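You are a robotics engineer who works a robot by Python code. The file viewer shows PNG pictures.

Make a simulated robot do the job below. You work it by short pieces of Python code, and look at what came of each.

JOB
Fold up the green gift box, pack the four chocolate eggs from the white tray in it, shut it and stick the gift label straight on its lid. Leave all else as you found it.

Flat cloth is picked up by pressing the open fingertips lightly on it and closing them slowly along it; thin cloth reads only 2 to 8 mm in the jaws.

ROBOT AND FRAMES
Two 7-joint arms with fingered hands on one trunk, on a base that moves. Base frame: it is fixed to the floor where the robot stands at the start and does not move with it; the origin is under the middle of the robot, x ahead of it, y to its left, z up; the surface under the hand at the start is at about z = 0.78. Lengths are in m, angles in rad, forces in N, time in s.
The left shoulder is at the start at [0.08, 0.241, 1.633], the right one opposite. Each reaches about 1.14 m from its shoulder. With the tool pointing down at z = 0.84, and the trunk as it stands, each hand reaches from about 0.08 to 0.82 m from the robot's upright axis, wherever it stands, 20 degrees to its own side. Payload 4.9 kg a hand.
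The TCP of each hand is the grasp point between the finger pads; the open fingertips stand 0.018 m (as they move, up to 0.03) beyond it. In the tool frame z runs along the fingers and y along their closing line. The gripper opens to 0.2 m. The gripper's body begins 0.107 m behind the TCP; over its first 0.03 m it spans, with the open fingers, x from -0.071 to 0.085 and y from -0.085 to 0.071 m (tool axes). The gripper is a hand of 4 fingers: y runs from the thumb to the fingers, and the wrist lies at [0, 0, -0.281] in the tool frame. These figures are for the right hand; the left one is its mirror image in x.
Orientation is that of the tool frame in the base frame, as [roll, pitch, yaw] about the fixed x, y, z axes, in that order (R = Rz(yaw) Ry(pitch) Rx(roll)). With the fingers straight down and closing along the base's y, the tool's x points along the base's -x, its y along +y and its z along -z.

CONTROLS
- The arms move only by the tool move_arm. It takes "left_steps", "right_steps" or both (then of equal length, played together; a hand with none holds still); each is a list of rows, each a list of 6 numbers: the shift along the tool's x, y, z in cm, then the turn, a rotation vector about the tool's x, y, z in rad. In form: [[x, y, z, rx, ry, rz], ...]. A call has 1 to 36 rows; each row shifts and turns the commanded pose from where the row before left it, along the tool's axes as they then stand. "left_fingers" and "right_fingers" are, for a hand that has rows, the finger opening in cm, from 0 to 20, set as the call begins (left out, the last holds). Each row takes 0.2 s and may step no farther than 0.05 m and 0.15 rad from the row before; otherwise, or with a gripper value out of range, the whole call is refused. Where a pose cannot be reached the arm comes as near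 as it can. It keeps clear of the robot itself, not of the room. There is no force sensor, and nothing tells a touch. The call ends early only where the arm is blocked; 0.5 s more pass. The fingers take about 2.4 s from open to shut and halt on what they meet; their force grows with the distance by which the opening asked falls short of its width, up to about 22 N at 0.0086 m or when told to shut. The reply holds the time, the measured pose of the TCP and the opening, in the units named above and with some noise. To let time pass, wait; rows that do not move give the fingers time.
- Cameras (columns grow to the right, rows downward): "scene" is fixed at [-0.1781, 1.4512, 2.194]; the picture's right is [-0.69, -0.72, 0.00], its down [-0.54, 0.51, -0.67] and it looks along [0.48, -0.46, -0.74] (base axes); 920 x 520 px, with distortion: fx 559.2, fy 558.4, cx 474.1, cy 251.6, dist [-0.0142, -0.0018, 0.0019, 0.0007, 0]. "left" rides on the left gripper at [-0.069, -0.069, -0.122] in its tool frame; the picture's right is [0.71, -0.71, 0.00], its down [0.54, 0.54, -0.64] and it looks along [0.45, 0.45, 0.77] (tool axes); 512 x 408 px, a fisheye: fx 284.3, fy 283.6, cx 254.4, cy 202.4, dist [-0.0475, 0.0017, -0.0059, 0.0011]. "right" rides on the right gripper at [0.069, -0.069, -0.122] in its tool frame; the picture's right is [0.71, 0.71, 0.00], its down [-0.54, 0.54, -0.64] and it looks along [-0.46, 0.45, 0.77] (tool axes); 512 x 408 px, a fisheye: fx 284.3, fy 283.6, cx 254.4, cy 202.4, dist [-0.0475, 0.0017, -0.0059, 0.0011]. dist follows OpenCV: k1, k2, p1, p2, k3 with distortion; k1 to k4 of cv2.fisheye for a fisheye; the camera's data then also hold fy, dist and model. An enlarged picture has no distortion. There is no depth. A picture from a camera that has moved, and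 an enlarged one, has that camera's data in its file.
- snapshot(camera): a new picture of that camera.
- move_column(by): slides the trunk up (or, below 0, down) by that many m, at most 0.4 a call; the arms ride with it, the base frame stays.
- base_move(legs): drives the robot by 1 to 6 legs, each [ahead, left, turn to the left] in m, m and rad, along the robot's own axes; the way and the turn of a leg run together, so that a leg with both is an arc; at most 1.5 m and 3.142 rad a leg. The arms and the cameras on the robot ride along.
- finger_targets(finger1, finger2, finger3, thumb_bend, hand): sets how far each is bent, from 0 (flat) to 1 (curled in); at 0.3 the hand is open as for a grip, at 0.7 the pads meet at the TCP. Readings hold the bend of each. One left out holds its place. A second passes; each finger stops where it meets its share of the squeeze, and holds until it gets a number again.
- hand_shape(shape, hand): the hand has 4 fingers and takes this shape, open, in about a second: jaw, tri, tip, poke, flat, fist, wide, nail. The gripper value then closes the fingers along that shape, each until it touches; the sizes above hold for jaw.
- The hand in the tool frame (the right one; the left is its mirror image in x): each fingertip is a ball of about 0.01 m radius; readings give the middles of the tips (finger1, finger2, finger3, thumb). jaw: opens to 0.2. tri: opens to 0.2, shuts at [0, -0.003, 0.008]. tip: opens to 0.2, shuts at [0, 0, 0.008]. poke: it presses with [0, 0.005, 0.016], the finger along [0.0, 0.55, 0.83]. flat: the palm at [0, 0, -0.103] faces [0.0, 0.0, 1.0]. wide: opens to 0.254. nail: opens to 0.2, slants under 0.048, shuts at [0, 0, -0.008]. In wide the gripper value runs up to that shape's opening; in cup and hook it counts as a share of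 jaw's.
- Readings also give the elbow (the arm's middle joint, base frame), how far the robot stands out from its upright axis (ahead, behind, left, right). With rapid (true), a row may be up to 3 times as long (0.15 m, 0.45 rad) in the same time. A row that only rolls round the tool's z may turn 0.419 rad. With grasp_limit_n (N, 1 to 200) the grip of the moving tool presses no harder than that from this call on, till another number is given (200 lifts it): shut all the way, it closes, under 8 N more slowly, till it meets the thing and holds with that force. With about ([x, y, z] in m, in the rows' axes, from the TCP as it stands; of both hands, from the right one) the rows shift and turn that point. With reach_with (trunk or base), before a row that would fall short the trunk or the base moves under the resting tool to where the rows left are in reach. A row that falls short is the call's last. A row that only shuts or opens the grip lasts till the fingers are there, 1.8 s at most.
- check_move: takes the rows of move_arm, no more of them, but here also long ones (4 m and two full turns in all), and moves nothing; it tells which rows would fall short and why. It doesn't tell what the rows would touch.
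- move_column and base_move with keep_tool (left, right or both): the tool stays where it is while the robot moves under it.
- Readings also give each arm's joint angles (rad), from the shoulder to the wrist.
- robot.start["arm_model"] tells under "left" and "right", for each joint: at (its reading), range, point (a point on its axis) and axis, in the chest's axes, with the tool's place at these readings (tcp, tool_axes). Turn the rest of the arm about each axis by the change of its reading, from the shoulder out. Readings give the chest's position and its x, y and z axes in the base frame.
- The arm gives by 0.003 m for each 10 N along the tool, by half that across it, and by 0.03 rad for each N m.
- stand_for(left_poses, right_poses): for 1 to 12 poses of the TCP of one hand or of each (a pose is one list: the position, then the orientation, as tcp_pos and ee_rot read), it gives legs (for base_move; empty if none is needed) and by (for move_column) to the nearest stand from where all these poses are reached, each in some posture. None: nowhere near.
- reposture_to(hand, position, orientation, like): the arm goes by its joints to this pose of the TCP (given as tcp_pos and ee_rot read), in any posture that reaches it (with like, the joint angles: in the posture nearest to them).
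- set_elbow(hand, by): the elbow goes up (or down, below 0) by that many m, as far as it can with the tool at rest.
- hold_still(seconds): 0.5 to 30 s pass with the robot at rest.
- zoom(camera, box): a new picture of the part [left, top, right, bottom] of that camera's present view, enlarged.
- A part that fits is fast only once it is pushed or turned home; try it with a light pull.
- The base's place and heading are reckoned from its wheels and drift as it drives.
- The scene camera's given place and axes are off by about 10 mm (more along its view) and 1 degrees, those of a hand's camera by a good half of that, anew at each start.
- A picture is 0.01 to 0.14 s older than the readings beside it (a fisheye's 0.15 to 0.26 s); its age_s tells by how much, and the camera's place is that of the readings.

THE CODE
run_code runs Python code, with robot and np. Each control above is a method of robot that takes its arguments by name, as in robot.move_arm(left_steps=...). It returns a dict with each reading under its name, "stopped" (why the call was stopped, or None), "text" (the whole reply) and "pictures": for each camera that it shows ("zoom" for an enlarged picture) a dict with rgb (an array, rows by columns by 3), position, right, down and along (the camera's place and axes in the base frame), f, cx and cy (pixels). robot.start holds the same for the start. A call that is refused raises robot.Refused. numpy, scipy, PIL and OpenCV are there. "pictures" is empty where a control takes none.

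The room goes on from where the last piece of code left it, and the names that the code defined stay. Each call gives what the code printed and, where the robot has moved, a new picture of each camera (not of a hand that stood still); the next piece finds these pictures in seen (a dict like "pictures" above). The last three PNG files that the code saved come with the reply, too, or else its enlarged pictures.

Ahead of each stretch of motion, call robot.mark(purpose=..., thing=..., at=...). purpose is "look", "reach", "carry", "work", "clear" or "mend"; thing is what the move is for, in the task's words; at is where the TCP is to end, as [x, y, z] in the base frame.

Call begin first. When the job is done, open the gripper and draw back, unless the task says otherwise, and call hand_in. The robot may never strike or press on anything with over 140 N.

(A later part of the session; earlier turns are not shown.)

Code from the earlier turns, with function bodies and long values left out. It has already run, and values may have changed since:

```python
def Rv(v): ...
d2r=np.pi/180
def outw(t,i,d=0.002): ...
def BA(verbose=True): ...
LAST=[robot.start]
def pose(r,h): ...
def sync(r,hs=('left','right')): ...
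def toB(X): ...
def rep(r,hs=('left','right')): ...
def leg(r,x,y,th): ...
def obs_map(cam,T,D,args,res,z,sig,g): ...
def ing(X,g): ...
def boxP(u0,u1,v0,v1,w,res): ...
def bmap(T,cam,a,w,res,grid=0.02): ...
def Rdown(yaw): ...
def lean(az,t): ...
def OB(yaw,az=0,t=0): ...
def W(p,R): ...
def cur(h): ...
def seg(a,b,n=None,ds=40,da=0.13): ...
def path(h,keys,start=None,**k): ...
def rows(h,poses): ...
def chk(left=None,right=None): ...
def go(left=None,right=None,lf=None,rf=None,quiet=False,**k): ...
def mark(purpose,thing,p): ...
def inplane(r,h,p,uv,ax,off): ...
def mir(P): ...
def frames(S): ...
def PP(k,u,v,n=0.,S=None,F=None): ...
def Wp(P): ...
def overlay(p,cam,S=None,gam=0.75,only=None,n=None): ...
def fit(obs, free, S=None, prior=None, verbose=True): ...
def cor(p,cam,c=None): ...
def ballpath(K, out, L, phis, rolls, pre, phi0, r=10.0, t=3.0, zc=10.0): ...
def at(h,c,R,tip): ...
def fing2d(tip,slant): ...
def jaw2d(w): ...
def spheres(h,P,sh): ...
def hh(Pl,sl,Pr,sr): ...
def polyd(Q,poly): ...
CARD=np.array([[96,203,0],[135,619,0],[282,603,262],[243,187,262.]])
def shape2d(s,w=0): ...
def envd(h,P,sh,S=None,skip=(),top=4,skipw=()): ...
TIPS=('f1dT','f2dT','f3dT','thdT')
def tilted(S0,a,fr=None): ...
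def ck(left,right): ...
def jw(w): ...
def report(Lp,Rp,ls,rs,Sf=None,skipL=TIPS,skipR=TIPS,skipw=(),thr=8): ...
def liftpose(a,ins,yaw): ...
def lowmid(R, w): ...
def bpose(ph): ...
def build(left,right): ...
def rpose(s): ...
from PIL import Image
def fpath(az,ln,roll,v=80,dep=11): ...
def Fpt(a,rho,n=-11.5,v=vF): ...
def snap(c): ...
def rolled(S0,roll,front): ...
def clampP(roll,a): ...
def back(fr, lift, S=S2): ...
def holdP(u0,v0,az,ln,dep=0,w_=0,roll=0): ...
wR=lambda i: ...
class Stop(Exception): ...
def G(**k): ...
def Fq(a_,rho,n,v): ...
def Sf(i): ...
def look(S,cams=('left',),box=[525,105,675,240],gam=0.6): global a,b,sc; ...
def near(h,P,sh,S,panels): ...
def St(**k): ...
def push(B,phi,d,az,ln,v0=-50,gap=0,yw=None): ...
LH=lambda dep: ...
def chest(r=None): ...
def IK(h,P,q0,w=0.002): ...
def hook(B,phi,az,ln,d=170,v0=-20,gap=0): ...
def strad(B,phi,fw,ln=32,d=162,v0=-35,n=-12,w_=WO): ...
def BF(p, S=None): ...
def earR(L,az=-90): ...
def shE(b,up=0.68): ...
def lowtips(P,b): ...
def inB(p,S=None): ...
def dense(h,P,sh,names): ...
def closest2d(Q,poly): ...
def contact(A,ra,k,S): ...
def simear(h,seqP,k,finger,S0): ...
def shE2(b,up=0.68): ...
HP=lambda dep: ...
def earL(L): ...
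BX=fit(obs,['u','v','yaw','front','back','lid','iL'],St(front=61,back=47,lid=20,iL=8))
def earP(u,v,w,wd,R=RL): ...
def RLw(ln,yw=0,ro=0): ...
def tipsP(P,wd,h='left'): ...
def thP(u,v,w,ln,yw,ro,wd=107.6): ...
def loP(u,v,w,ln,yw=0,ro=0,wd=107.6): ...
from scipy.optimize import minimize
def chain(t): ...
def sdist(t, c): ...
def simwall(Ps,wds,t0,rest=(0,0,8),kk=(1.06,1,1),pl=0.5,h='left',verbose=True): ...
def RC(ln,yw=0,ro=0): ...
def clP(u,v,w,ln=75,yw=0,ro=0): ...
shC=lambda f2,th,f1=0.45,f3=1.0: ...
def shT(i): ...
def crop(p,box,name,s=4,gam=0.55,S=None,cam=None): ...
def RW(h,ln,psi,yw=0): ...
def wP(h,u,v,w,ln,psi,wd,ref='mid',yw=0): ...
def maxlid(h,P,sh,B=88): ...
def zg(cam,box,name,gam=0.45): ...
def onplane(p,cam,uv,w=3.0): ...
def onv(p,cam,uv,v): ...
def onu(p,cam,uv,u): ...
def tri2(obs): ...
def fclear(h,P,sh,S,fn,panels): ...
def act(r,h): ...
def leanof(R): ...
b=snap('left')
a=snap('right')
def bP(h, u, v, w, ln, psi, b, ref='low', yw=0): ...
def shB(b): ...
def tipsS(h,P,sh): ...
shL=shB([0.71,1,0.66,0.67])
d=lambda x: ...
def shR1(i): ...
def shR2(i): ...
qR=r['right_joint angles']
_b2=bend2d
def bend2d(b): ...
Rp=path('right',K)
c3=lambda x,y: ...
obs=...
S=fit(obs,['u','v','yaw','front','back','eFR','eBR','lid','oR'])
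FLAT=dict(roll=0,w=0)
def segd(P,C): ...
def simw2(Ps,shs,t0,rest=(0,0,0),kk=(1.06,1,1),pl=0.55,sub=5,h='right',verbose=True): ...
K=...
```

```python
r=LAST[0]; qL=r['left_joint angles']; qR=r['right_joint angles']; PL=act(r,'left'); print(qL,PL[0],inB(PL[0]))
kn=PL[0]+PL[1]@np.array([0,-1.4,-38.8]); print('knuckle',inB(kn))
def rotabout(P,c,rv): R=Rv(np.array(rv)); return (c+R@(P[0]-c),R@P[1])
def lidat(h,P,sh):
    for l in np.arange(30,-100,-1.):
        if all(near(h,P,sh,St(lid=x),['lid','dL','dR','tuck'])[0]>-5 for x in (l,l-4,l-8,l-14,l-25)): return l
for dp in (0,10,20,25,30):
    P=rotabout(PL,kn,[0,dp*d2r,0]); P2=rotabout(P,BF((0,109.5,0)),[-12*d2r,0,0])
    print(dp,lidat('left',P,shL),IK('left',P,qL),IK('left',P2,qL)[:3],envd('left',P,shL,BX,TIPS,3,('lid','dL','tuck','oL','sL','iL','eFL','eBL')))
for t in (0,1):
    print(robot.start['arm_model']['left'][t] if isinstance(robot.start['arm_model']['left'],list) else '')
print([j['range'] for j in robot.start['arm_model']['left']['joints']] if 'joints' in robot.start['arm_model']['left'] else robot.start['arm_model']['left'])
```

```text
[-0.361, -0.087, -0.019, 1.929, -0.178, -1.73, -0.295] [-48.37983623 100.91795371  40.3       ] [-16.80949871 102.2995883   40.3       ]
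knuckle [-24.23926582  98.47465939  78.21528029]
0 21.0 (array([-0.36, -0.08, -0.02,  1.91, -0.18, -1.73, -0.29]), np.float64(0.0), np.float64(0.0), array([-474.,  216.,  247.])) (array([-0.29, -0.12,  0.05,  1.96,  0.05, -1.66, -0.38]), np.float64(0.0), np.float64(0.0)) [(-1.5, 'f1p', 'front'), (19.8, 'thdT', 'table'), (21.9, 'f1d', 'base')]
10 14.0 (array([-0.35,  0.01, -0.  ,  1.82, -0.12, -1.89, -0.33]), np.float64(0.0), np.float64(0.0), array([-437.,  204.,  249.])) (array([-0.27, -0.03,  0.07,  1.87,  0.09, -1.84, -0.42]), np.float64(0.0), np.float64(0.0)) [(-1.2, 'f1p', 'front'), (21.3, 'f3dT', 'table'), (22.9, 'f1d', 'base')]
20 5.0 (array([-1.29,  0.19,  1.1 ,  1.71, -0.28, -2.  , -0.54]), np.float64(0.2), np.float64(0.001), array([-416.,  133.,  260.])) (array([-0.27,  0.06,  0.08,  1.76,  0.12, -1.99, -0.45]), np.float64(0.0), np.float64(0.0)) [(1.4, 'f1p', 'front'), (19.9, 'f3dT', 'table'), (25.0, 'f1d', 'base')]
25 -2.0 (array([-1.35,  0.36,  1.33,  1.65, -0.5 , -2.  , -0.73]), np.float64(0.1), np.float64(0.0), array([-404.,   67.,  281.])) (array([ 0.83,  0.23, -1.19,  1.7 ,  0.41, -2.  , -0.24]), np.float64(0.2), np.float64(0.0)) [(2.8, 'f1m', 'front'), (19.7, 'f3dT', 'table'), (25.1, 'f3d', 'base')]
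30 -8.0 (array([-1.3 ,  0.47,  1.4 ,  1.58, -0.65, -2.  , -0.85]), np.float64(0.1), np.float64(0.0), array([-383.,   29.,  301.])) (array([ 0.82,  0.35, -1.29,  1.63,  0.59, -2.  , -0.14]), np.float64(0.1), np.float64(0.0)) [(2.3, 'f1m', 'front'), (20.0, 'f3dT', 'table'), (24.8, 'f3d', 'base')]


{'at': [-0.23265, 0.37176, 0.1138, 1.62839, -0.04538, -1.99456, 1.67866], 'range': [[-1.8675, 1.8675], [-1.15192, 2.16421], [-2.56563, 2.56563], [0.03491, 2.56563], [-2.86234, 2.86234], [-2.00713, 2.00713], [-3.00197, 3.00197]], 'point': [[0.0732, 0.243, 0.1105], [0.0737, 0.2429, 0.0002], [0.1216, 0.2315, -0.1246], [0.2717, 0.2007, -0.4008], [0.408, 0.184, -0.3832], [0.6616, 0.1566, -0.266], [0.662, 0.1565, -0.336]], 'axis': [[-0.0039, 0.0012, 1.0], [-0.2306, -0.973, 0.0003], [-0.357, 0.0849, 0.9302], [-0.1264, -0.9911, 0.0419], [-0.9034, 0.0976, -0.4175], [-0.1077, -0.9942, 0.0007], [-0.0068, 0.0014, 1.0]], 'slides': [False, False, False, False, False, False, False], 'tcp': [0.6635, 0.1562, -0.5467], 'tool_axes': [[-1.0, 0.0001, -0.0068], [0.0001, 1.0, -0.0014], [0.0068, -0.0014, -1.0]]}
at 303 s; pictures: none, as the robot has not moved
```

```python
shR=shB([.55,1,.55,.55]); T3=np.array([-47.5,0,8.])
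def lidP(l,ln,psi,ell=105,v=-50,gap=0): return at('right',PP('lid',144.5+ell,v,11.5+gap,St(lid=l)),RW('right',ln,psi),T3)
print(inB(PP('lid',250,-50,11.5)))
for l,ln,psi in ((22,78,35),(22,70,40),(0,72,35),(0,65,40),(-25,62,35),(-50,55,30),(-50,48,30),(-75,48,22),(-75,40,22)):
    P=lidP(l,ln,psi); print(l,ln,psi,inB(P[0]).round(0),envd('right',P,shR,St(lid=l),('f3dT',),3),hh(PL,shL,P,shR)[0],IK('right',P,qR)[:2])
```

```text
[ 18.71593421 -42.44141973 180.2109543 ]
22 78 35 [-28. -43. 189.] [(-13.2, 'f3p', 'dR'), (-11.6, 'f3d', 'lid'), (16.9, 'f3d', 'tuck')] 48.6 (array([ 0.89, -0.18, -0.61,  1.78,  1.3 , -1.75, -1.37]), np.float64(0.0))
22 70 40 [-29. -38. 184.] [(-11.5, 'f3m', 'lid'), (-10.7, 'f3p', 'dR'), (14.1, 'f3m', 'tuck')] 36.8 (array([ 0.86, -0.27, -0.58,  1.9 ,  1.17, -1.68, -1.44]), np.float64(0.0))
0 72 35 [ 10. -39. 200.] [(-11.2, 'f3d', 'lid'), (-10.2, 'f3p', 'dR'), (10.3, 'f3m', 'tuck')] 36.5 (array([ 0.86, -0.13, -0.67,  1.82,  1.24, -1.64, -1.28]), np.float64(0.0))
0 65 40 [ 10. -35. 195.] [(-12.0, 'f3m', 'lid'), (-10.3, 'f3m', 'dR'), (4.1, 'f3m', 'tuck')] 24.9 (array([ 0.85, -0.21, -0.65,  1.92,  1.11, -1.58, -1.34]), np.float64(0.0))
-25 62 35 [ 56. -34. 194.] [(-9.5, 'f3m', 'lid'), (-8.8, 'f3m', 'dR'), (-0.7, 'f3m', 'tuck')] 37.2 (array([ 0.82, -0.07, -0.72,  1.85,  1.1 , -1.49, -1.17]), np.float64(0.0))
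-50 55 30 [ 97. -31. 172.] [(-2.4, 'f3m', 'lid'), (2.1, 'f3m', 'dR'), (4.0, 'f3m', 'tuck')] 46.0 (array([ 0.74,  0.04, -0.76,  1.79,  1.  , -1.4 , -1.  ]), np.float64(0.0))
-50 48 30 [ 97. -27. 171.] [(-1.1, 'f3d', 'lid'), (6.4, 'f3m', 'tuck'), (7.6, 'f3m', 'dR')] 38.5 (array([ 0.73,  0.02, -0.78,  1.86,  0.84, -1.38, -0.91]), np.float64(0.0))
-75 48 22 [124. -28. 138.] [(-10.1, 'thd', 'lid'), (-0.5, 'thm', 'dR'), (8.0, 'thp', 'back')] 56.8 (array([ 0.64,  0.15, -0.77,  1.69,  0.91, -1.36, -0.81]), np.float64(0.0))
-75 40 22 [125. -24. 136.] [(-9.6, 'thdT', 'lid'), (5.8, 'thm', 'dR'), (11.4, 'thm', 'back')] 46.7 (array([ 0.61,  0.15, -0.8 ,  1.75,  0.73, -1.37, -0.69]), np.float64(0.0))
at 303 s; pictures: none, as the robot has not moved
```

```python
def lidC(l,ln,psi,ell=108,v=-58,extra=0):
    g=0
    for i in range(4):
        P=lidP(l,ln,psi,ell,v,g+40); c=near('right',P,shR,St(lid=l),['lid'])[0]; g=g+40-c-40 if False else g
        break
    lo,hi=-5,60
    for i in range(12):
        g=(lo+hi)/2; P=lidP(l,ln,psi,ell,v,g)
        if near('right',P,shR,St(lid=l),['lid'])[0]>0: hi=g
        else: lo=g
    return lidP(l,ln,psi,ell,v,g+extra)
SW=[(22,80,28),(0,76,30),(-25,68,32),(-50,58,34),(-75,48,36)]
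for l,ln,psi in SW:
    P=lidC(l,ln,psi); print(l,inB(P[0]).round(0),near('right',P,shR,St(lid=l),['lid'])[1:],envd('right',P,shR,St(lid=l),(),3),hh(PL,shL,P,shR)[0],IK('right',P,qR)[:2])
P0=lidC(22,80,28,extra=10)
K=[(cur('right')[0]+d((-22,-5,45)),RW('right',79,15),2),(P0[0]+d((-8,-55,-15)),RW('right',80,25),2),P0+(2,)]
Rin=path('right',K); report(None,Rin,shL,shR,skipR=(),thr=12)
Rsw=path('right',[lidC(*s)+(2,) for s in SW[1:]],start=Rin[-1])
print(ck(None,Rin+Rsw))
print([e for e in [min((np.hypot(polyd(((Q-CARD[0])@np.eye(3))[None,:2],[(0,0),(1,0),(1,1)]),0)) ) for Q in []]])
F_=frames(St(lid=-78)); print([ (PP(k,*q,F=F_)).round(0) for k,q in (('dL',(243,166.5)),('dL',(202,166.5)),('tuck',(348,73)),('tuck',(348,-73)),('dR',(243,-166.5)))],CARD)
```

```text
22 [-47. -53. 190.] ('f3m', 'lid', array([ 242., -102.,   13.])) [(-7.6, 'f3p', 'dR'), (0.1, 'f3m', 'lid'), (22.6, 'thp', 'front')] 61.3 (array([ 0.9 , -0.2 , -0.59,  1.79,  1.32, -1.82, -1.26]), np.float64(0.0))
0 [-10. -49. 208.] ('f3m', 'lid', array([ 253., -103.,   12.])) [(-7.8, 'f3p', 'dR'), (0.0, 'f3m', 'lid'), (15.0, 'f3m', 'tuck')] 56.0 (array([ 0.88, -0.13, -0.64,  1.81,  1.3 , -1.73, -1.21]), np.float64(0.0))
-25 [ 46. -45. 206.] ('f3m', 'lid', array([263., -94.,  14.])) [(-0.8, 'f3m', 'dR'), (0.0, 'f3m', 'lid'), (5.7, 'f3m', 'tuck')] 49.8 (array([ 0.83, -0.04, -0.7 ,  1.81,  1.22, -1.57, -1.15]), np.float64(0.0))
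-50 [ 96. -40. 174.] ('f3m', 'lid', array([265., -85.,  14.])) [(0.0, 'f3m', 'lid'), (2.3, 'f3m', 'dR'), (4.3, 'f3m', 'tuck')] 55.0 (array([ 0.77,  0.03, -0.74,  1.76,  1.07, -1.4 , -1.13]), np.float64(0.0))
-75 [118. -35. 155.] ('thm', 'lid', array([175., -82.,  14.])) [(0.0, 'thm', 'lid'), (3.8, 'thm', 'dR'), (15.3, 'thm', 'back')] 55.3 (array([ 0.74,  0.01, -0.77,  1.8 ,  0.87, -1.29, -1.06]), np.float64(0.0))
4 [('R', 10.4, 'f3p', 'dR')]
5 [('R', 2.4, 'f3p', 'dR'), ('R', 9.7, 'f3m', 'lid')]
rows 6
every row is in reach
[]
[array([132., 171.,  96.]), array([ 92., 170.,  88.]), array([236.,  80., 120.]), array([237., -66., 127.]), array([ 135., -162.,  110.])] [[ 96. 203.   0.]
 [135. 619.   0.]
 [282. 603. 262.]
 [243. 187. 262.]]
at 303 s; pictures: scene
```

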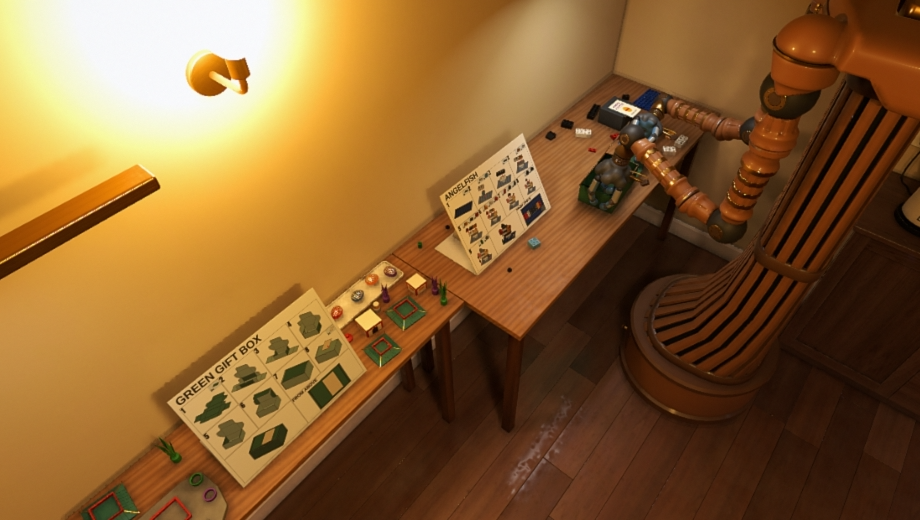

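```python
SW=[(22,88,36),(0,84,37),(-25,76,39),(-50,66,42),(-75,56,47)]
kw_=dict(ell=98,v=-54)
for l,ln,psi in SW:
    P=lidC(l,ln,psi,**kw_); print(l,inB(P[0]).round(0),near('right',P,shR,St(lid=l),['lid'])[1:],envd('right',P,shR,St(lid=l),(),3),hh(PL,shL,P,shR)[0],IK('right',P,qR)[:2])
P0=lidC(*SW[0],extra=12,**kw_)
K=[(cur('right')[0]+d((-22,-5,45)),RW('right',81,17),2),(P0[0]+d((-10,-55,-15)),RW('right',85,29),2),P0+(2,)]
Rin=path('right',K); report(None,Rin,shL,shR,skipR=(),thr=12)
Rsw=path('right',[lidC(*s,**kw_)+(2,) for s in SW[1:]],start=Rin[-1])
print(ck(None,Rin+Rsw))
```

```text
22 [-48. -54. 172.] ('f3m', 'lid', array([ 227., -105.,   11.])) [(-7.1, 'f3p', 'dR'), (-5.0, 'thp', 'eFR'), (-4.6, 'thp', 'front')] 57.6 (array([ 0.91, -0.14, -0.62,  1.61,  1.44, -1.84, -1.49]), np.float64(0.0))
0 [-15. -51. 192.] ('f3m', 'lid', array([241., -97.,  14.])) [(-7.9, 'f3p', 'dR'), (0.0, 'f3m', 'lid'), (18.1, 'thp', 'eFR')] 54.6 (array([ 0.89, -0.09, -0.65,  1.66,  1.43, -1.75, -1.43]), np.float64(0.0))
-25 [ 36. -46. 193.] ('f3m', 'lid', array([254., -99.,  13.])) [(-5.0, 'f3p', 'dR'), (0.0, 'f3m', 'lid'), (13.6, 'f3m', 'tuck')] 43.5 (array([ 0.84, -0.03, -0.69,  1.68,  1.36, -1.59, -1.39]), np.float64(0.0))
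-50 [ 83. -41. 167.] ('thm', 'lid', array([162., -78.,  14.])) [(0.1, 'thm', 'lid'), (1.5, 'thp', 'dR'), (5.5, 'thm', 'back')] 52.6 (array([ 0.8 ,  0.  , -0.72,  1.67,  1.24, -1.41, -1.4 ]), np.float64(0.0))
-75 [102. -35. 162.] ('thm', 'lid', array([173., -78.,  14.])) [(0.1, 'thm', 'lid'), (0.5, 'thp', 'dR'), (8.4, 'thp', 'back')] 52.0 (array([ 0.8 , -0.06, -0.74,  1.76,  1.07, -1.28, -1.4 ]), np.float64(0.0))
3 [('R', 11.5, 'thd', 'front')]
4 [('R', 2.1, 'thm', 'front'), ('R', 4.3, 'thm', 'eFR')]
5 [('R', -5.8, 'thp', 'front'), ('R', -5.5, 'thp', 'eFR'), ('R', 4.9, 'f3p', 'dR')]
rows 6
every row is in reach
at 303 s; pictures: scene
```

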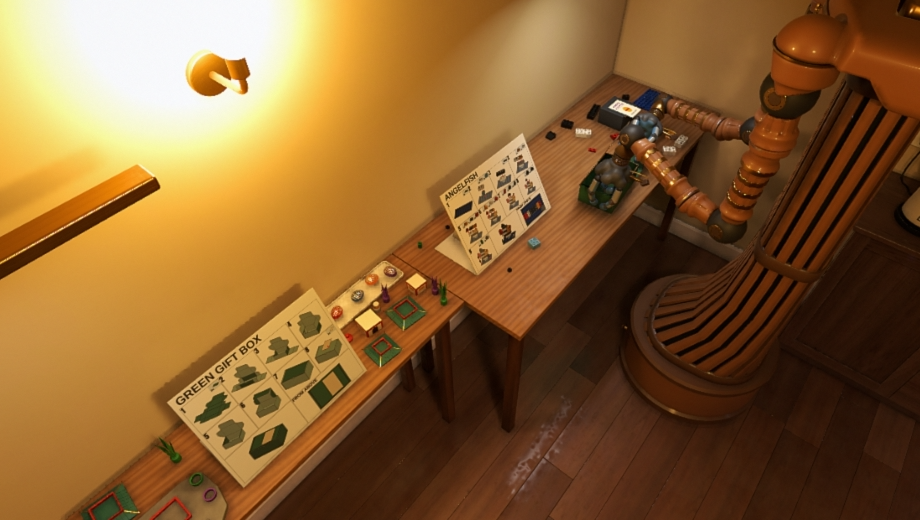

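```python
def lidC(l,ln,psi,yw,ell=105,v=-54,extra=0):
    f=lambda g: at('right',PP('lid',144.5+ell,v,11.5+g,St(lid=l)),RW('right',ln,psi,yw),T3)
    lo,hi=-5,60
    for i in range(12):
        g=(lo+hi)/2
        if near('right',f(g),shR,St(lid=l),['lid'])[0]>0: hi=g
        else: lo=g
    return f(g+extra)
SW=[(22,80,0,-36),(0,76,0,-38),(-25,66,2,-40),(-50,56,5,-42),(-76,46,10,-45)]
for s in SW:
    l=s[0]; P=lidC(*s); print(l,inB(P[0]).round(0),near('right',P,shR,St(lid=l),['lid'])[1:],envd('right',P,shR,St(lid=l),(),3),hh(PL,shL,P,shR)[0],IK('right',P,qR)[:2])
P0=lidC(*SW[0],extra=12)
K=[(cur('right')[0]+d((-18,-2,48)),RW('right',79,4,-12),2),(P0[0]+d((-14,-52,-18)),RW('right',80,2,-25),2),P0+(2,)]
Rin=path('right',K); report(None,Rin,shL,shR,skipR=(),thr=12)
Rsw=path('right',[lidC(*s)+(2,) for s in SW[1:]],start=Rin[-1])
print(ck(None,Rin+Rsw))
```

```text
22 [-10. -28. 214.] ('f3dT', 'lid', array([249., -54.,  12.])) [(0.0, 'f3dT', 'lid'), (5.5, 'f2p', 'tuck'), (10.7, 'f3m', 'dR')] 13.9 (array([ 1.01, -0.57, -0.59,  2.06,  1.09, -1.44, -0.76]), np.float64(0.0))
0 [ 31. -25. 226.] ('f3dT', 'lid', array([250., -54.,  12.])) [(0.0, 'f3dT', 'lid'), (8.6, 'f3m', 'dR'), (18.0, 'f3dT', 'tuck')] 22.6 (array([ 1.03, -0.5 , -0.71,  2.07,  0.98, -1.36, -0.62]), np.float64(0.0))
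-25 [ 80. -19. 219.] ('f3dT', 'lid', array([250., -54.,  12.])) [(0.0, 'f3dT', 'lid'), (8.2, 'f3m', 'dR'), (18.0, 'f3dT', 'tuck')] 40.6 (array([ 1.06, -0.37, -0.91,  2.06,  0.73, -1.27, -0.39]), np.float64(0.0))
-50 [123. -14. 191.] ('f3dT', 'lid', array([249., -54.,  12.])) [(0.0, 'f3dT', 'lid'), (10.8, 'f3m', 'dR'), (18.0, 'f3dT', 'tuck')] 54.2 (array([ 0.88, -0.13, -0.98,  1.98,  0.53, -1.15, -0.07]), np.float64(0.0))
-76 [152. -10. 145.] ('f3dT', 'lid', array([249., -54.,  12.])) [(0.0, 'f3dT', 'lid'), (14.2, 'f3m', 'dR'), (18.0, 'f3dT', 'tuck')] 24.6 (array([ 0.58,  0.02, -0.88,  1.87,  0.27, -1.1 ,  0.21]), np.float64(0.0))
rows 6
every row is in reach
at 303 s; pictures: scene
```

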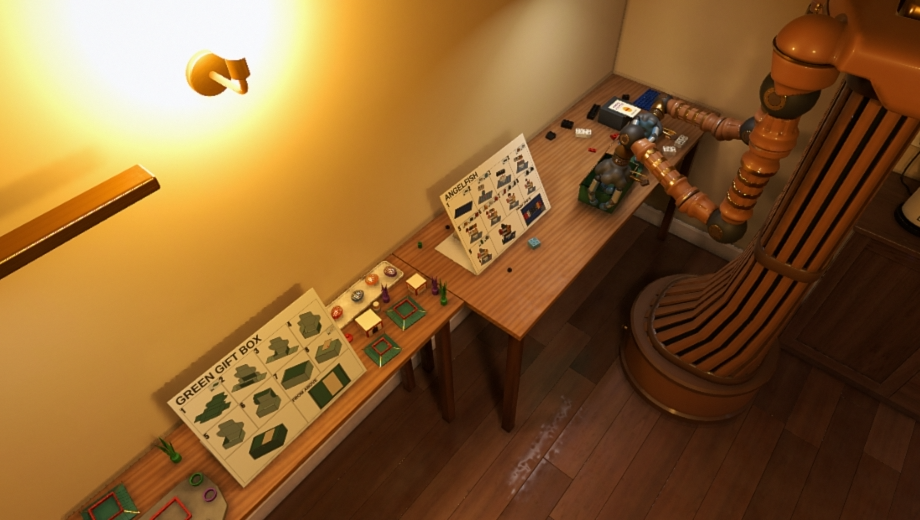

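```python
SW=[(22,80,0,-28,105,-72),(0,76,0,-29,105,-72),(-25,68,2,-32,105,-70),(-50,58,5,-34,105,-70),(-76,50,12,-34,105,-70)]
for s in SW:
    l=s[0]; P=lidC(*s); print(l,inB(P[0]).round(0),near('right',P,shR,St(lid=l),['lid'])[1:],envd('right',P,shR,St(lid=l),(),3),hh(PL,shL,P,shR),IK('right',P,qR)[:2])
P0=lidC(*SW[0],extra=12)
K=[(cur('right')[0]+d((-18,-2,48)),RW('right',79,4,-10),2),(P0[0]+d((-16,-50,-18)),RW('right',80,2,-20),2),P0+(2,)]
Rin=path('right',K); report(None,Rin,shL,shR,skipR=(),thr=12)
Rsw=path('right',[lidC(*s)+(2,) for s in SW[1:]],start=Rin[-1])
print(ck(None,Rin+Rsw))
```

```text
22 [-12. -50. 215.] ('f3d', 'lid', array([246., -81.,  14.])) [(0.0, 'f3d', 'lid'), (2.7, 'f3m', 'dR'), (11.5, 'f2p', 'tuck')] (39.8, 'palm', 'thdT') (array([ 0.99, -0.43, -0.58,  2.01,  1.16, -1.57, -0.72]), np.float64(0.0))
0 [ 27. -47. 227.] ('f3d', 'lid', array([247., -82.,  14.])) [(0.1, 'f3d', 'lid'), (0.7, 'f3m', 'dR'), (18.5, 'f3dT', 'tuck')] (45.8, 'palm', 'thdT') (array([ 0.98, -0.34, -0.68,  2.01,  1.09, -1.49, -0.59]), np.float64(0.0))
-25 [ 75. -39. 220.] ('f3d', 'lid', array([248., -80.,  14.])) [(0.0, 'f3d', 'lid'), (0.5, 'f3m', 'dR'), (18.5, 'f3dT', 'tuck')] (60.9, 'palm', 'thd') (array([ 0.94, -0.23, -0.79,  2.  ,  0.92, -1.35, -0.43]), np.float64(0.0))
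-50 [117. -34. 193.] ('f3d', 'lid', array([249., -80.,  14.])) [(0.1, 'f3d', 'lid'), (2.4, 'f3m', 'dR'), (17.9, 'f3d', 'tuck')] (79.8, 'palm', 'f1m') (array([ 0.81, -0.08, -0.84,  1.94,  0.73, -1.24, -0.23]), np.float64(0.0))
-76 [143. -30. 146.] ('f3dT', 'lid', array([249., -70.,  12.])) [(0.0, 'f3dT', 'lid'), (5.5, 'f3d', 'dR'), (17.3, 'thm', 'back')] (57.5, 'palm', 'cam') (array([ 0.7 , -0.01, -0.85,  1.85,  0.54, -1.14, -0.19]), np.float64(0.0))
rows 6
every row is in reach
at 303 s; pictures: scene
```

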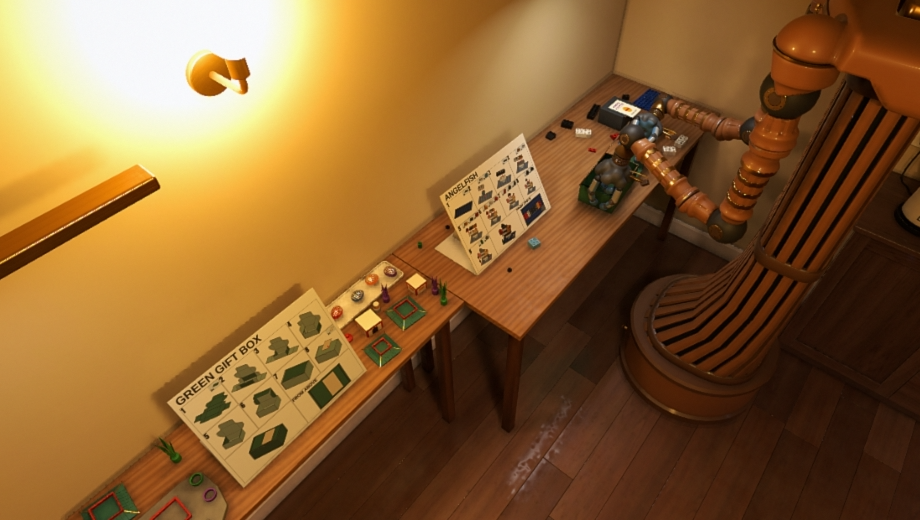

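```python
PLc=cur('left'); Lp=path('left',[(PLc[0]+[0,0,-4],PLc[1],2)])
mark('work','lid of the gift box: fold it back open',Rsw[-1][0])
r=G(left=Lp,right=Rin+Rsw[:4])
look(St(lid=-25),('left','right'))
```

```text
t 305.7 stopped None base [0.1674, -0.1553, 0.238] chest z 1.4734
  left tcpB [-46.4 100.1  34.7] err [ 0.9  0.3 -0.9] [ 6. -5. 10.] w 0.027 fingers [0.74, 1.0, 0.64, 0.6]
    tipsB [[-45.4, 96.1, 34.6], [-76.3, 108.6, 92.2], [-33.8, 120.8, 29.8], [-75.3, 123.3, 23.7]] q [-0.363, -0.091, -0.023, 1.916, -0.18, -1.709, -0.279]
  right tcpB [ 42.4 -40.2 220. ] err [-2.1 -0.4 -0.1] [-1.  5. -2.] w 0.0517 fingers [0.55, 1.0, 0.54, 0.55]
    tipsB [[23.9, -5.0, 246.6], [-4.8, -82.1, 223.4], [72.1, -64.0, 187.4], [11.8, -27.5, 185.2]] q [1.175, -0.323, -0.942, 2.023, 0.866, -1.449, -0.497]
at 306 s; pictures: scene, right, left, o1.png, o3.png, o2.png
```

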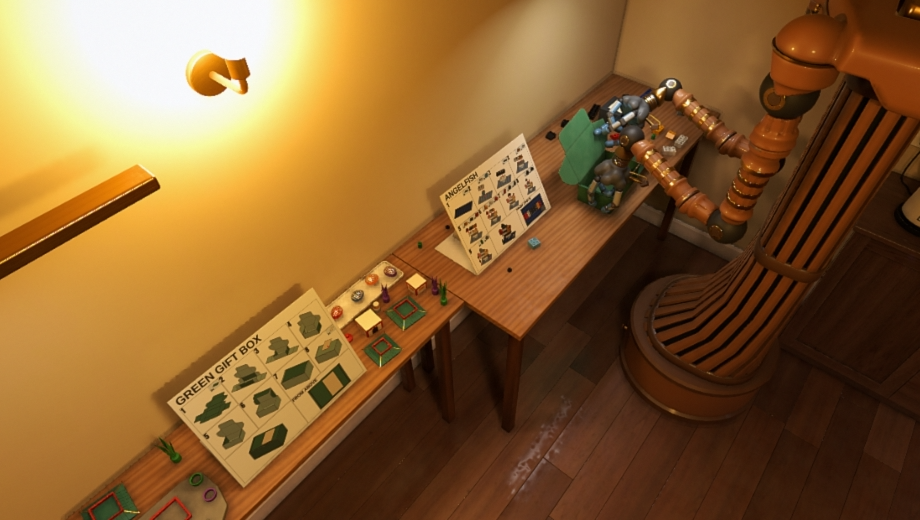

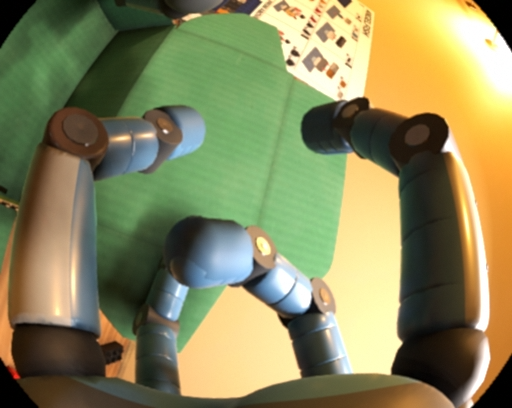

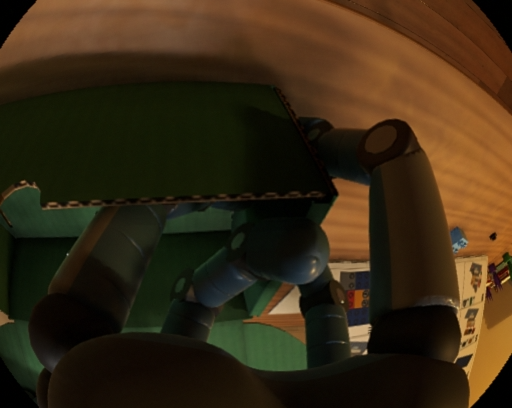

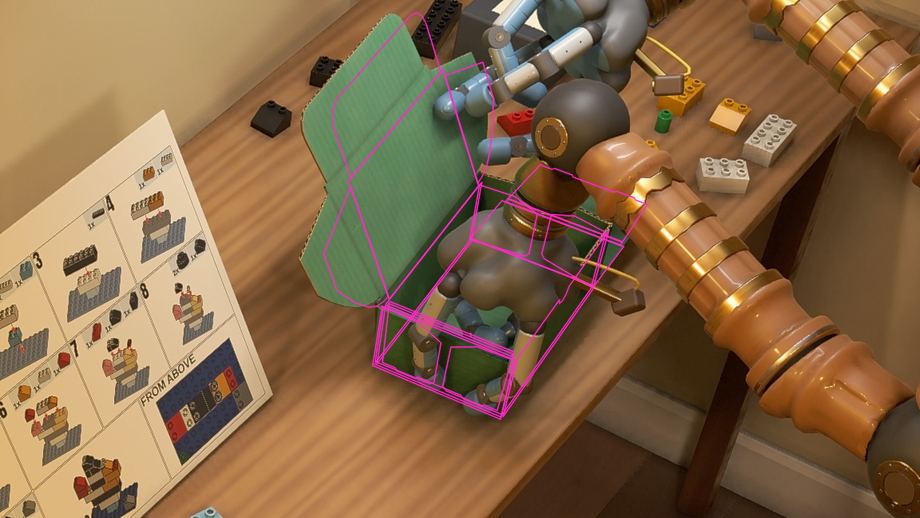

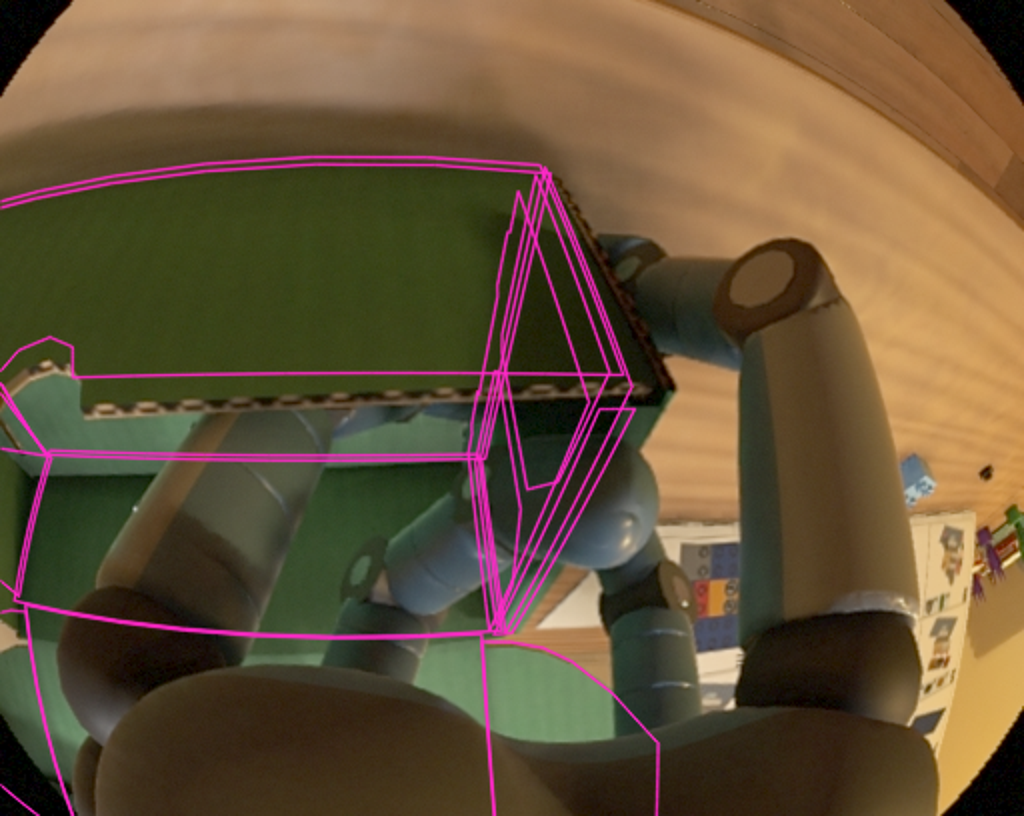

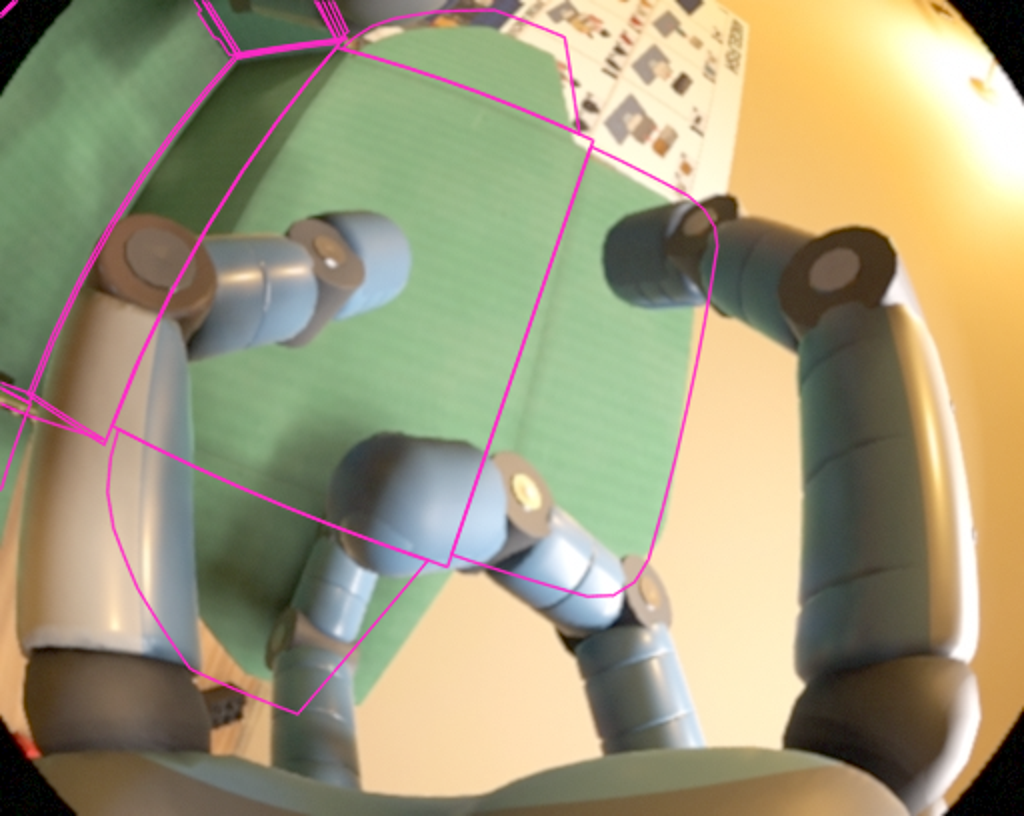

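```python
sc=zg('scene',[550,105,650,220],'c.png',0.6)
Image.fromarray((255*(b['rgb']/255.)**0.5).astype(np.uint8)).crop((0,50,400,380)).resize((1200,990),Image.LANCZOS).save('b.png')
Image.fromarray((255*(a['rgb']/255.)**0.7).astype(np.uint8)).crop((0,0,400,380)).resize((1200,1140),Image.LANCZOS).save('a.png')
r=LAST[0]; print(r['left_fingertips'])
```

```text
[[-0.0026, 0.0032, -0.0002], [0.0013, -0.0253, -0.0603], [0.0228, -0.0023, 0.0095], [0.0, -0.0377, 0.0087]]
at 306 s; pictures: c.png, b.png, a.png
```

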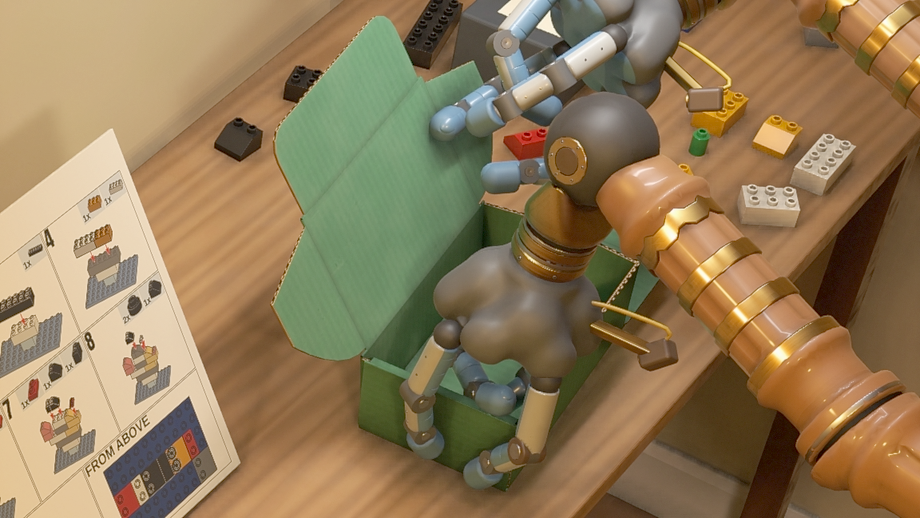

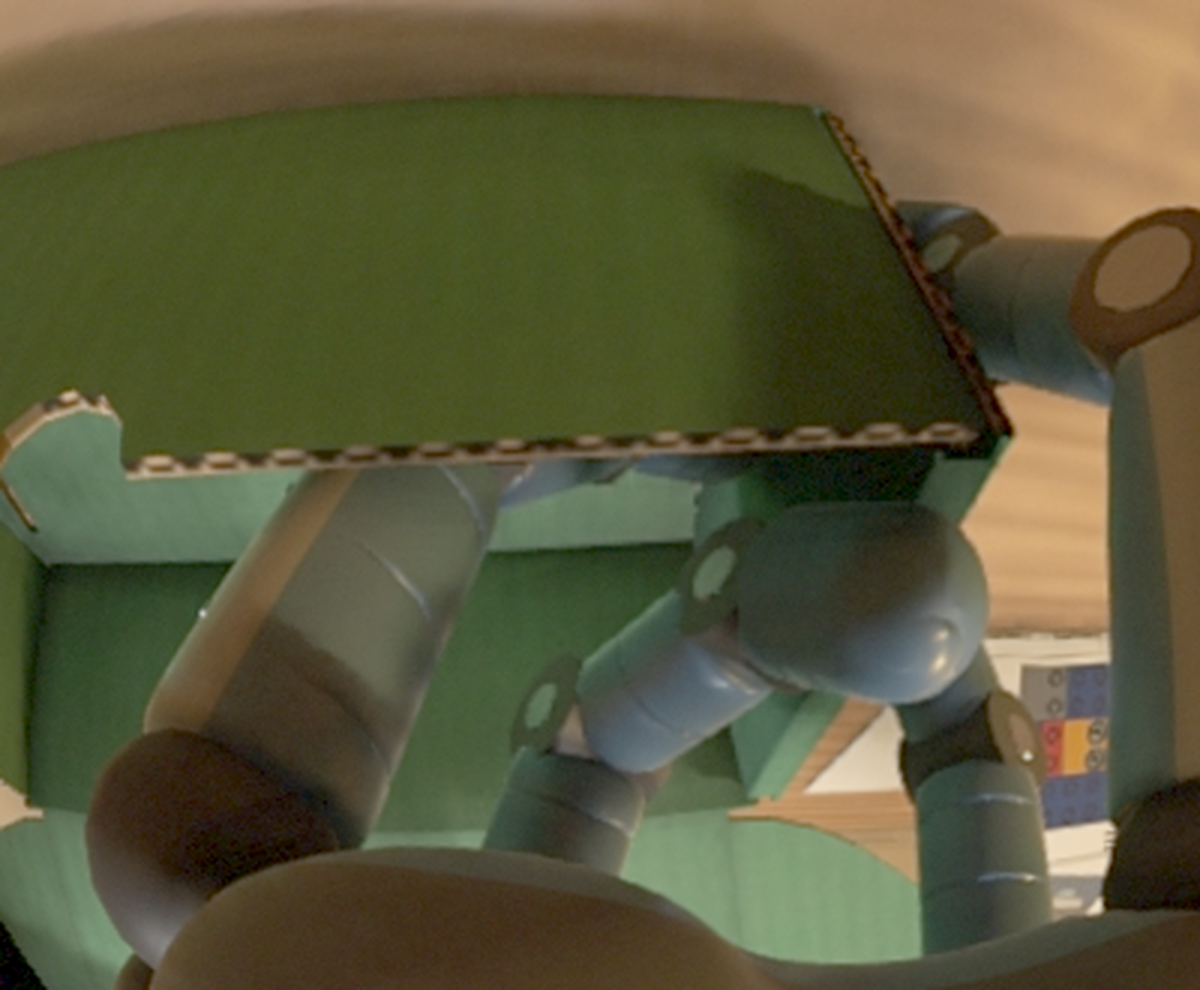

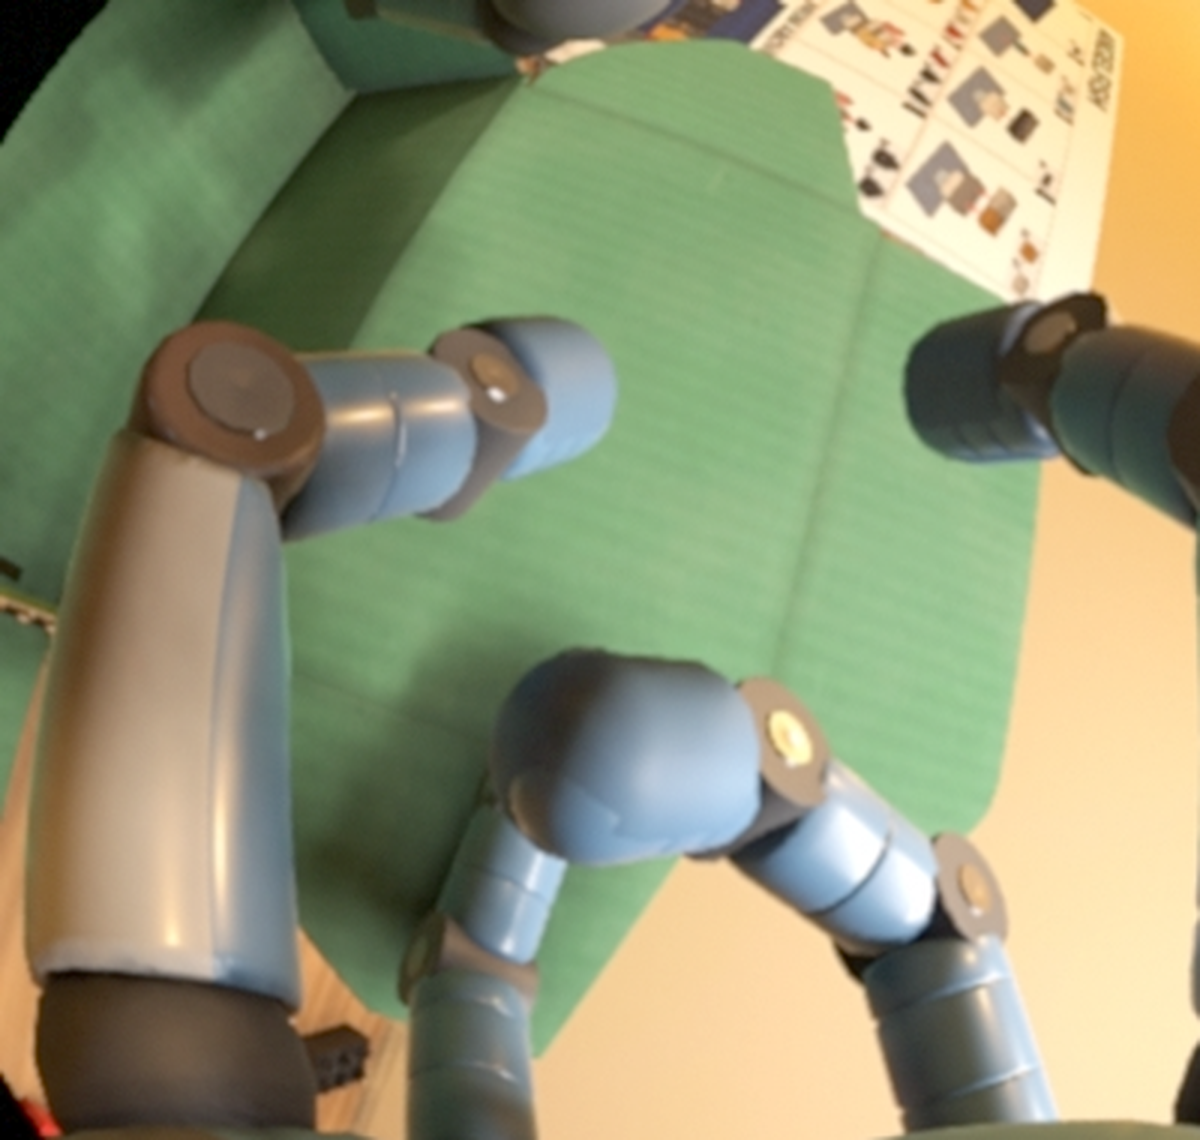

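```python
cb=lambda x,y:(x/3-1/3,50+y/3-1/3); c3=lambda x,y:(x/3-1/3,y/3-1/3)
obs=[('scene',sc,(358,426),'oL',(67.5,108,-1.5)),('scene',sc,(507,491),'oL',(-67.5,108,-1.5)),('scene',sc,(361,358),'oL',(67.5,186.5,-1.5)),('scene',sc,(639,263),'front',(-143.5,-105,0)),('scene',sc,(481,203),'back',(144.5,-105,0)),
('scene',sc,(273,305),'dL',(243,166.5,0)),('scene',sc,(293,347),'dL',(202,166.5,0)),('scene',sc,(472,61),'dR',(243,-166.5,0)),('scene',sc,(302,222),'lid',(276,97.5,0)),
('left',b,cb(828,110),'oL',(-67.5,108,-1.5)),('left',b,cb(1012,435),'oL',(-67.5,186.5,-1.5)),('left',b,cb(780,797),'oL',(67.5,186.5,-1.5)),('left',b,cb(47,565),'base',(65,-104,1.5)),('left',b,cb(124,470),'front',(-143.5,11,0)),
('right',a,c3(355,93),'base',(65,99.5,1.5)),('right',a,c3(833,85),'dL',(243,166.5,0)),('right',a,c3(538,1058),'dR',(243,-166.5,0)),('right',a,c3(880,235),'lid',(276,97.5,0))]
S=fit(obs,['u','v','yaw','front','back','lid','roll','w','pitch','dR'],St(lid=-30))
look(S,('left','right'))
F_=frames(S); print([PP('base',*q,-1.5,F=F_).round(1) for q in ((-67,109),(67,109),(-67,-108),(67,-108))])
print(near('right',act(LAST[0],'right'),shR,S,['lid','dR']))
```

```text
{'u': -31.5, 'v': -1.4, 'yaw': -0.7, 'front': 87.7, 'back': 85.6, 'lid': -26.9, 'roll': -6.8, 'w': 12.9, 'pitch': 0.2, 'dR': -0.1} res [0.9 1.2 3.2 1.4 2.9 0.8 0.8 1.2 4.9 1.4 1.1 0.5 2.8 1.  3.7 2.3 2.  2.1]
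[array([-97.2, 107.5,   0.3]), array([ 36.8, 105.8,  -0.2]), array([ -99.8, -108. ,   26. ]), array([  34.1, -109.7,   25.4])]
(6.2, 'f3m', 'dR', array([ 227., -109.,   20.]))
at 306 s; pictures: o1.png, o3.png, o2.png
```

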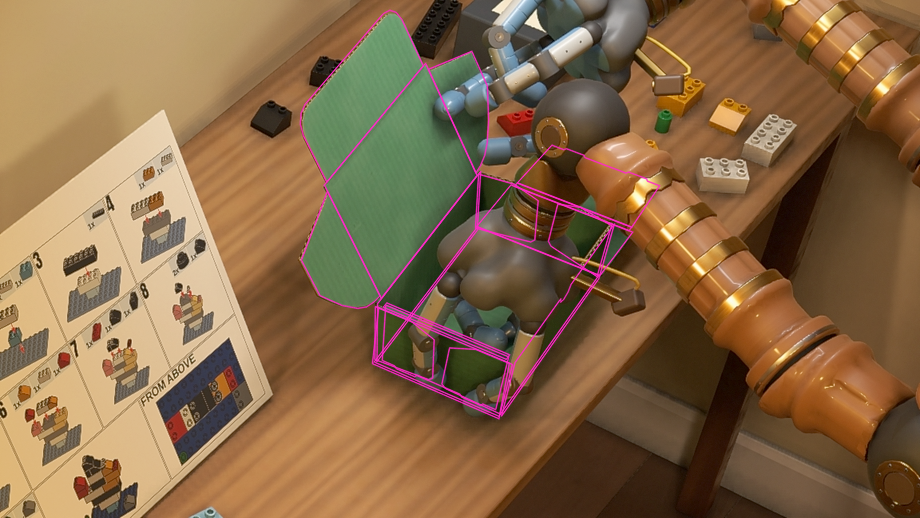

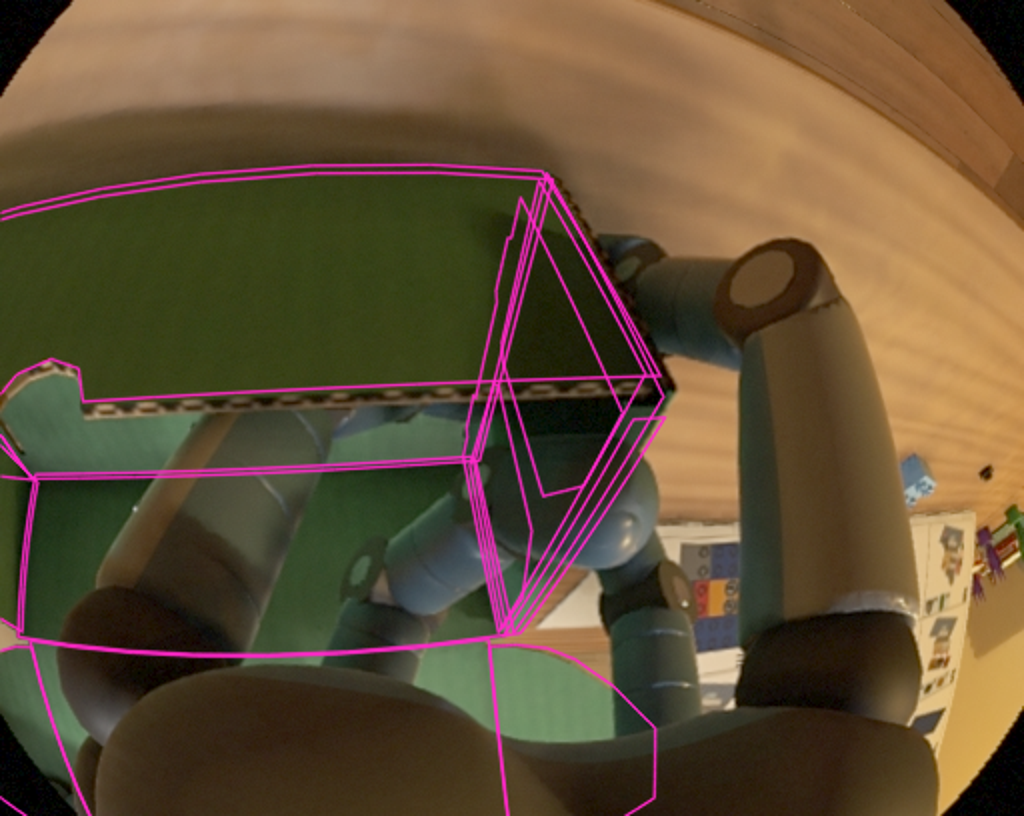

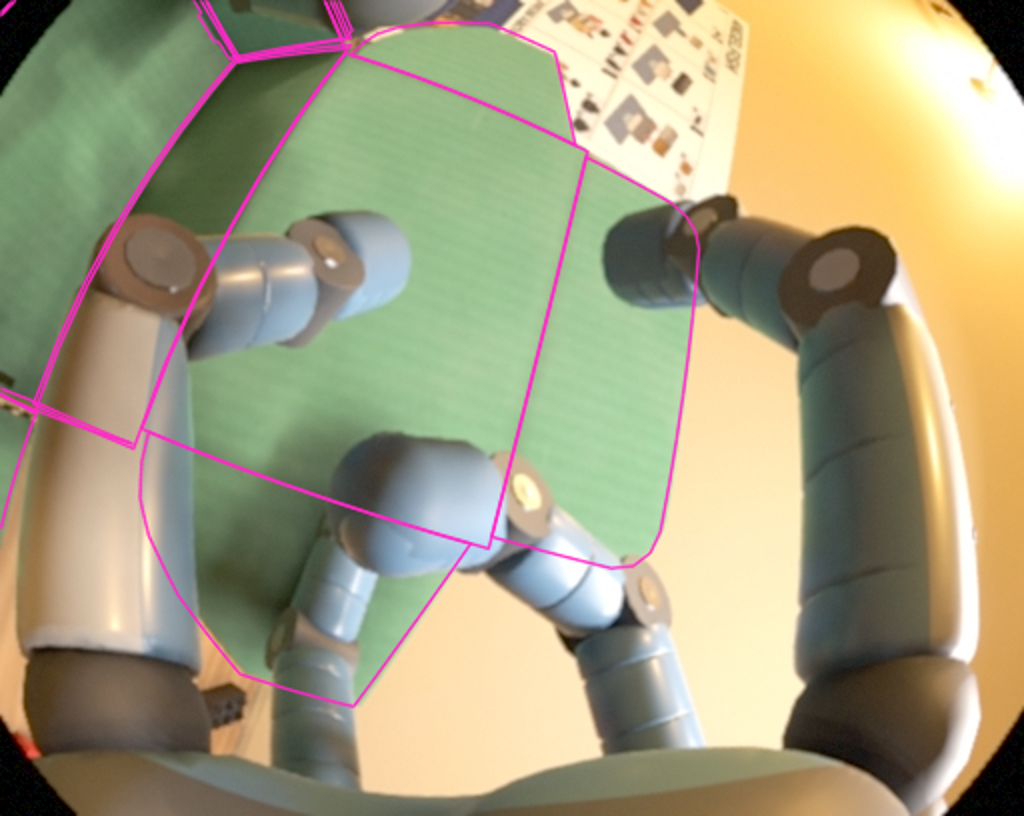

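```python
BX.update({k:float(v) for k,v in S.items()})
obs2=[('right',a,c3(833,85),'dL',(243,166.5,1.5)),('right',a,c3(538,1058),'dR',(243,-166.5,1.5)),('right',a,c3(880,235),'lid',(276,97.5,1.5)),('right',a,c3(743,43),'dL',(202,166.5,1.5)),('right',a,c3(530,82),'lid',(146,97.5,1.5)),('right',a,c3(372,1012),'dR',(202,-166.5,1.5)),('right',a,c3(300,930),'dR',(175,-147,1.5))]
S2=fit(obs2,['u','v','w','yaw','lid','roll'])
PRa=act(LAST[0],'right'); print(near('right',PRa,shR,S2,['lid']),near('right',PRa,shR,S2,['dR']))
z=zg('right',[100,240,220,360],'a.png',0.8); z2=zg('scene',[585,115,625,150],'c.png',0.7)
```

```text
{'u': -29.0, 'v': -6.4, 'w': 16.3, 'yaw': 1.1, 'lid': -30.4, 'roll': -6.2} res [1.1 1.4 2.8 2.4 1.2 2.8 4.9]
(14.5, 'f3d', 'lid', array([223., -96.,  28.])) (14.3, 'f3m', 'dR', array([ 221., -105.,   28.]))
at 306 s; pictures: a.png, c.png
```

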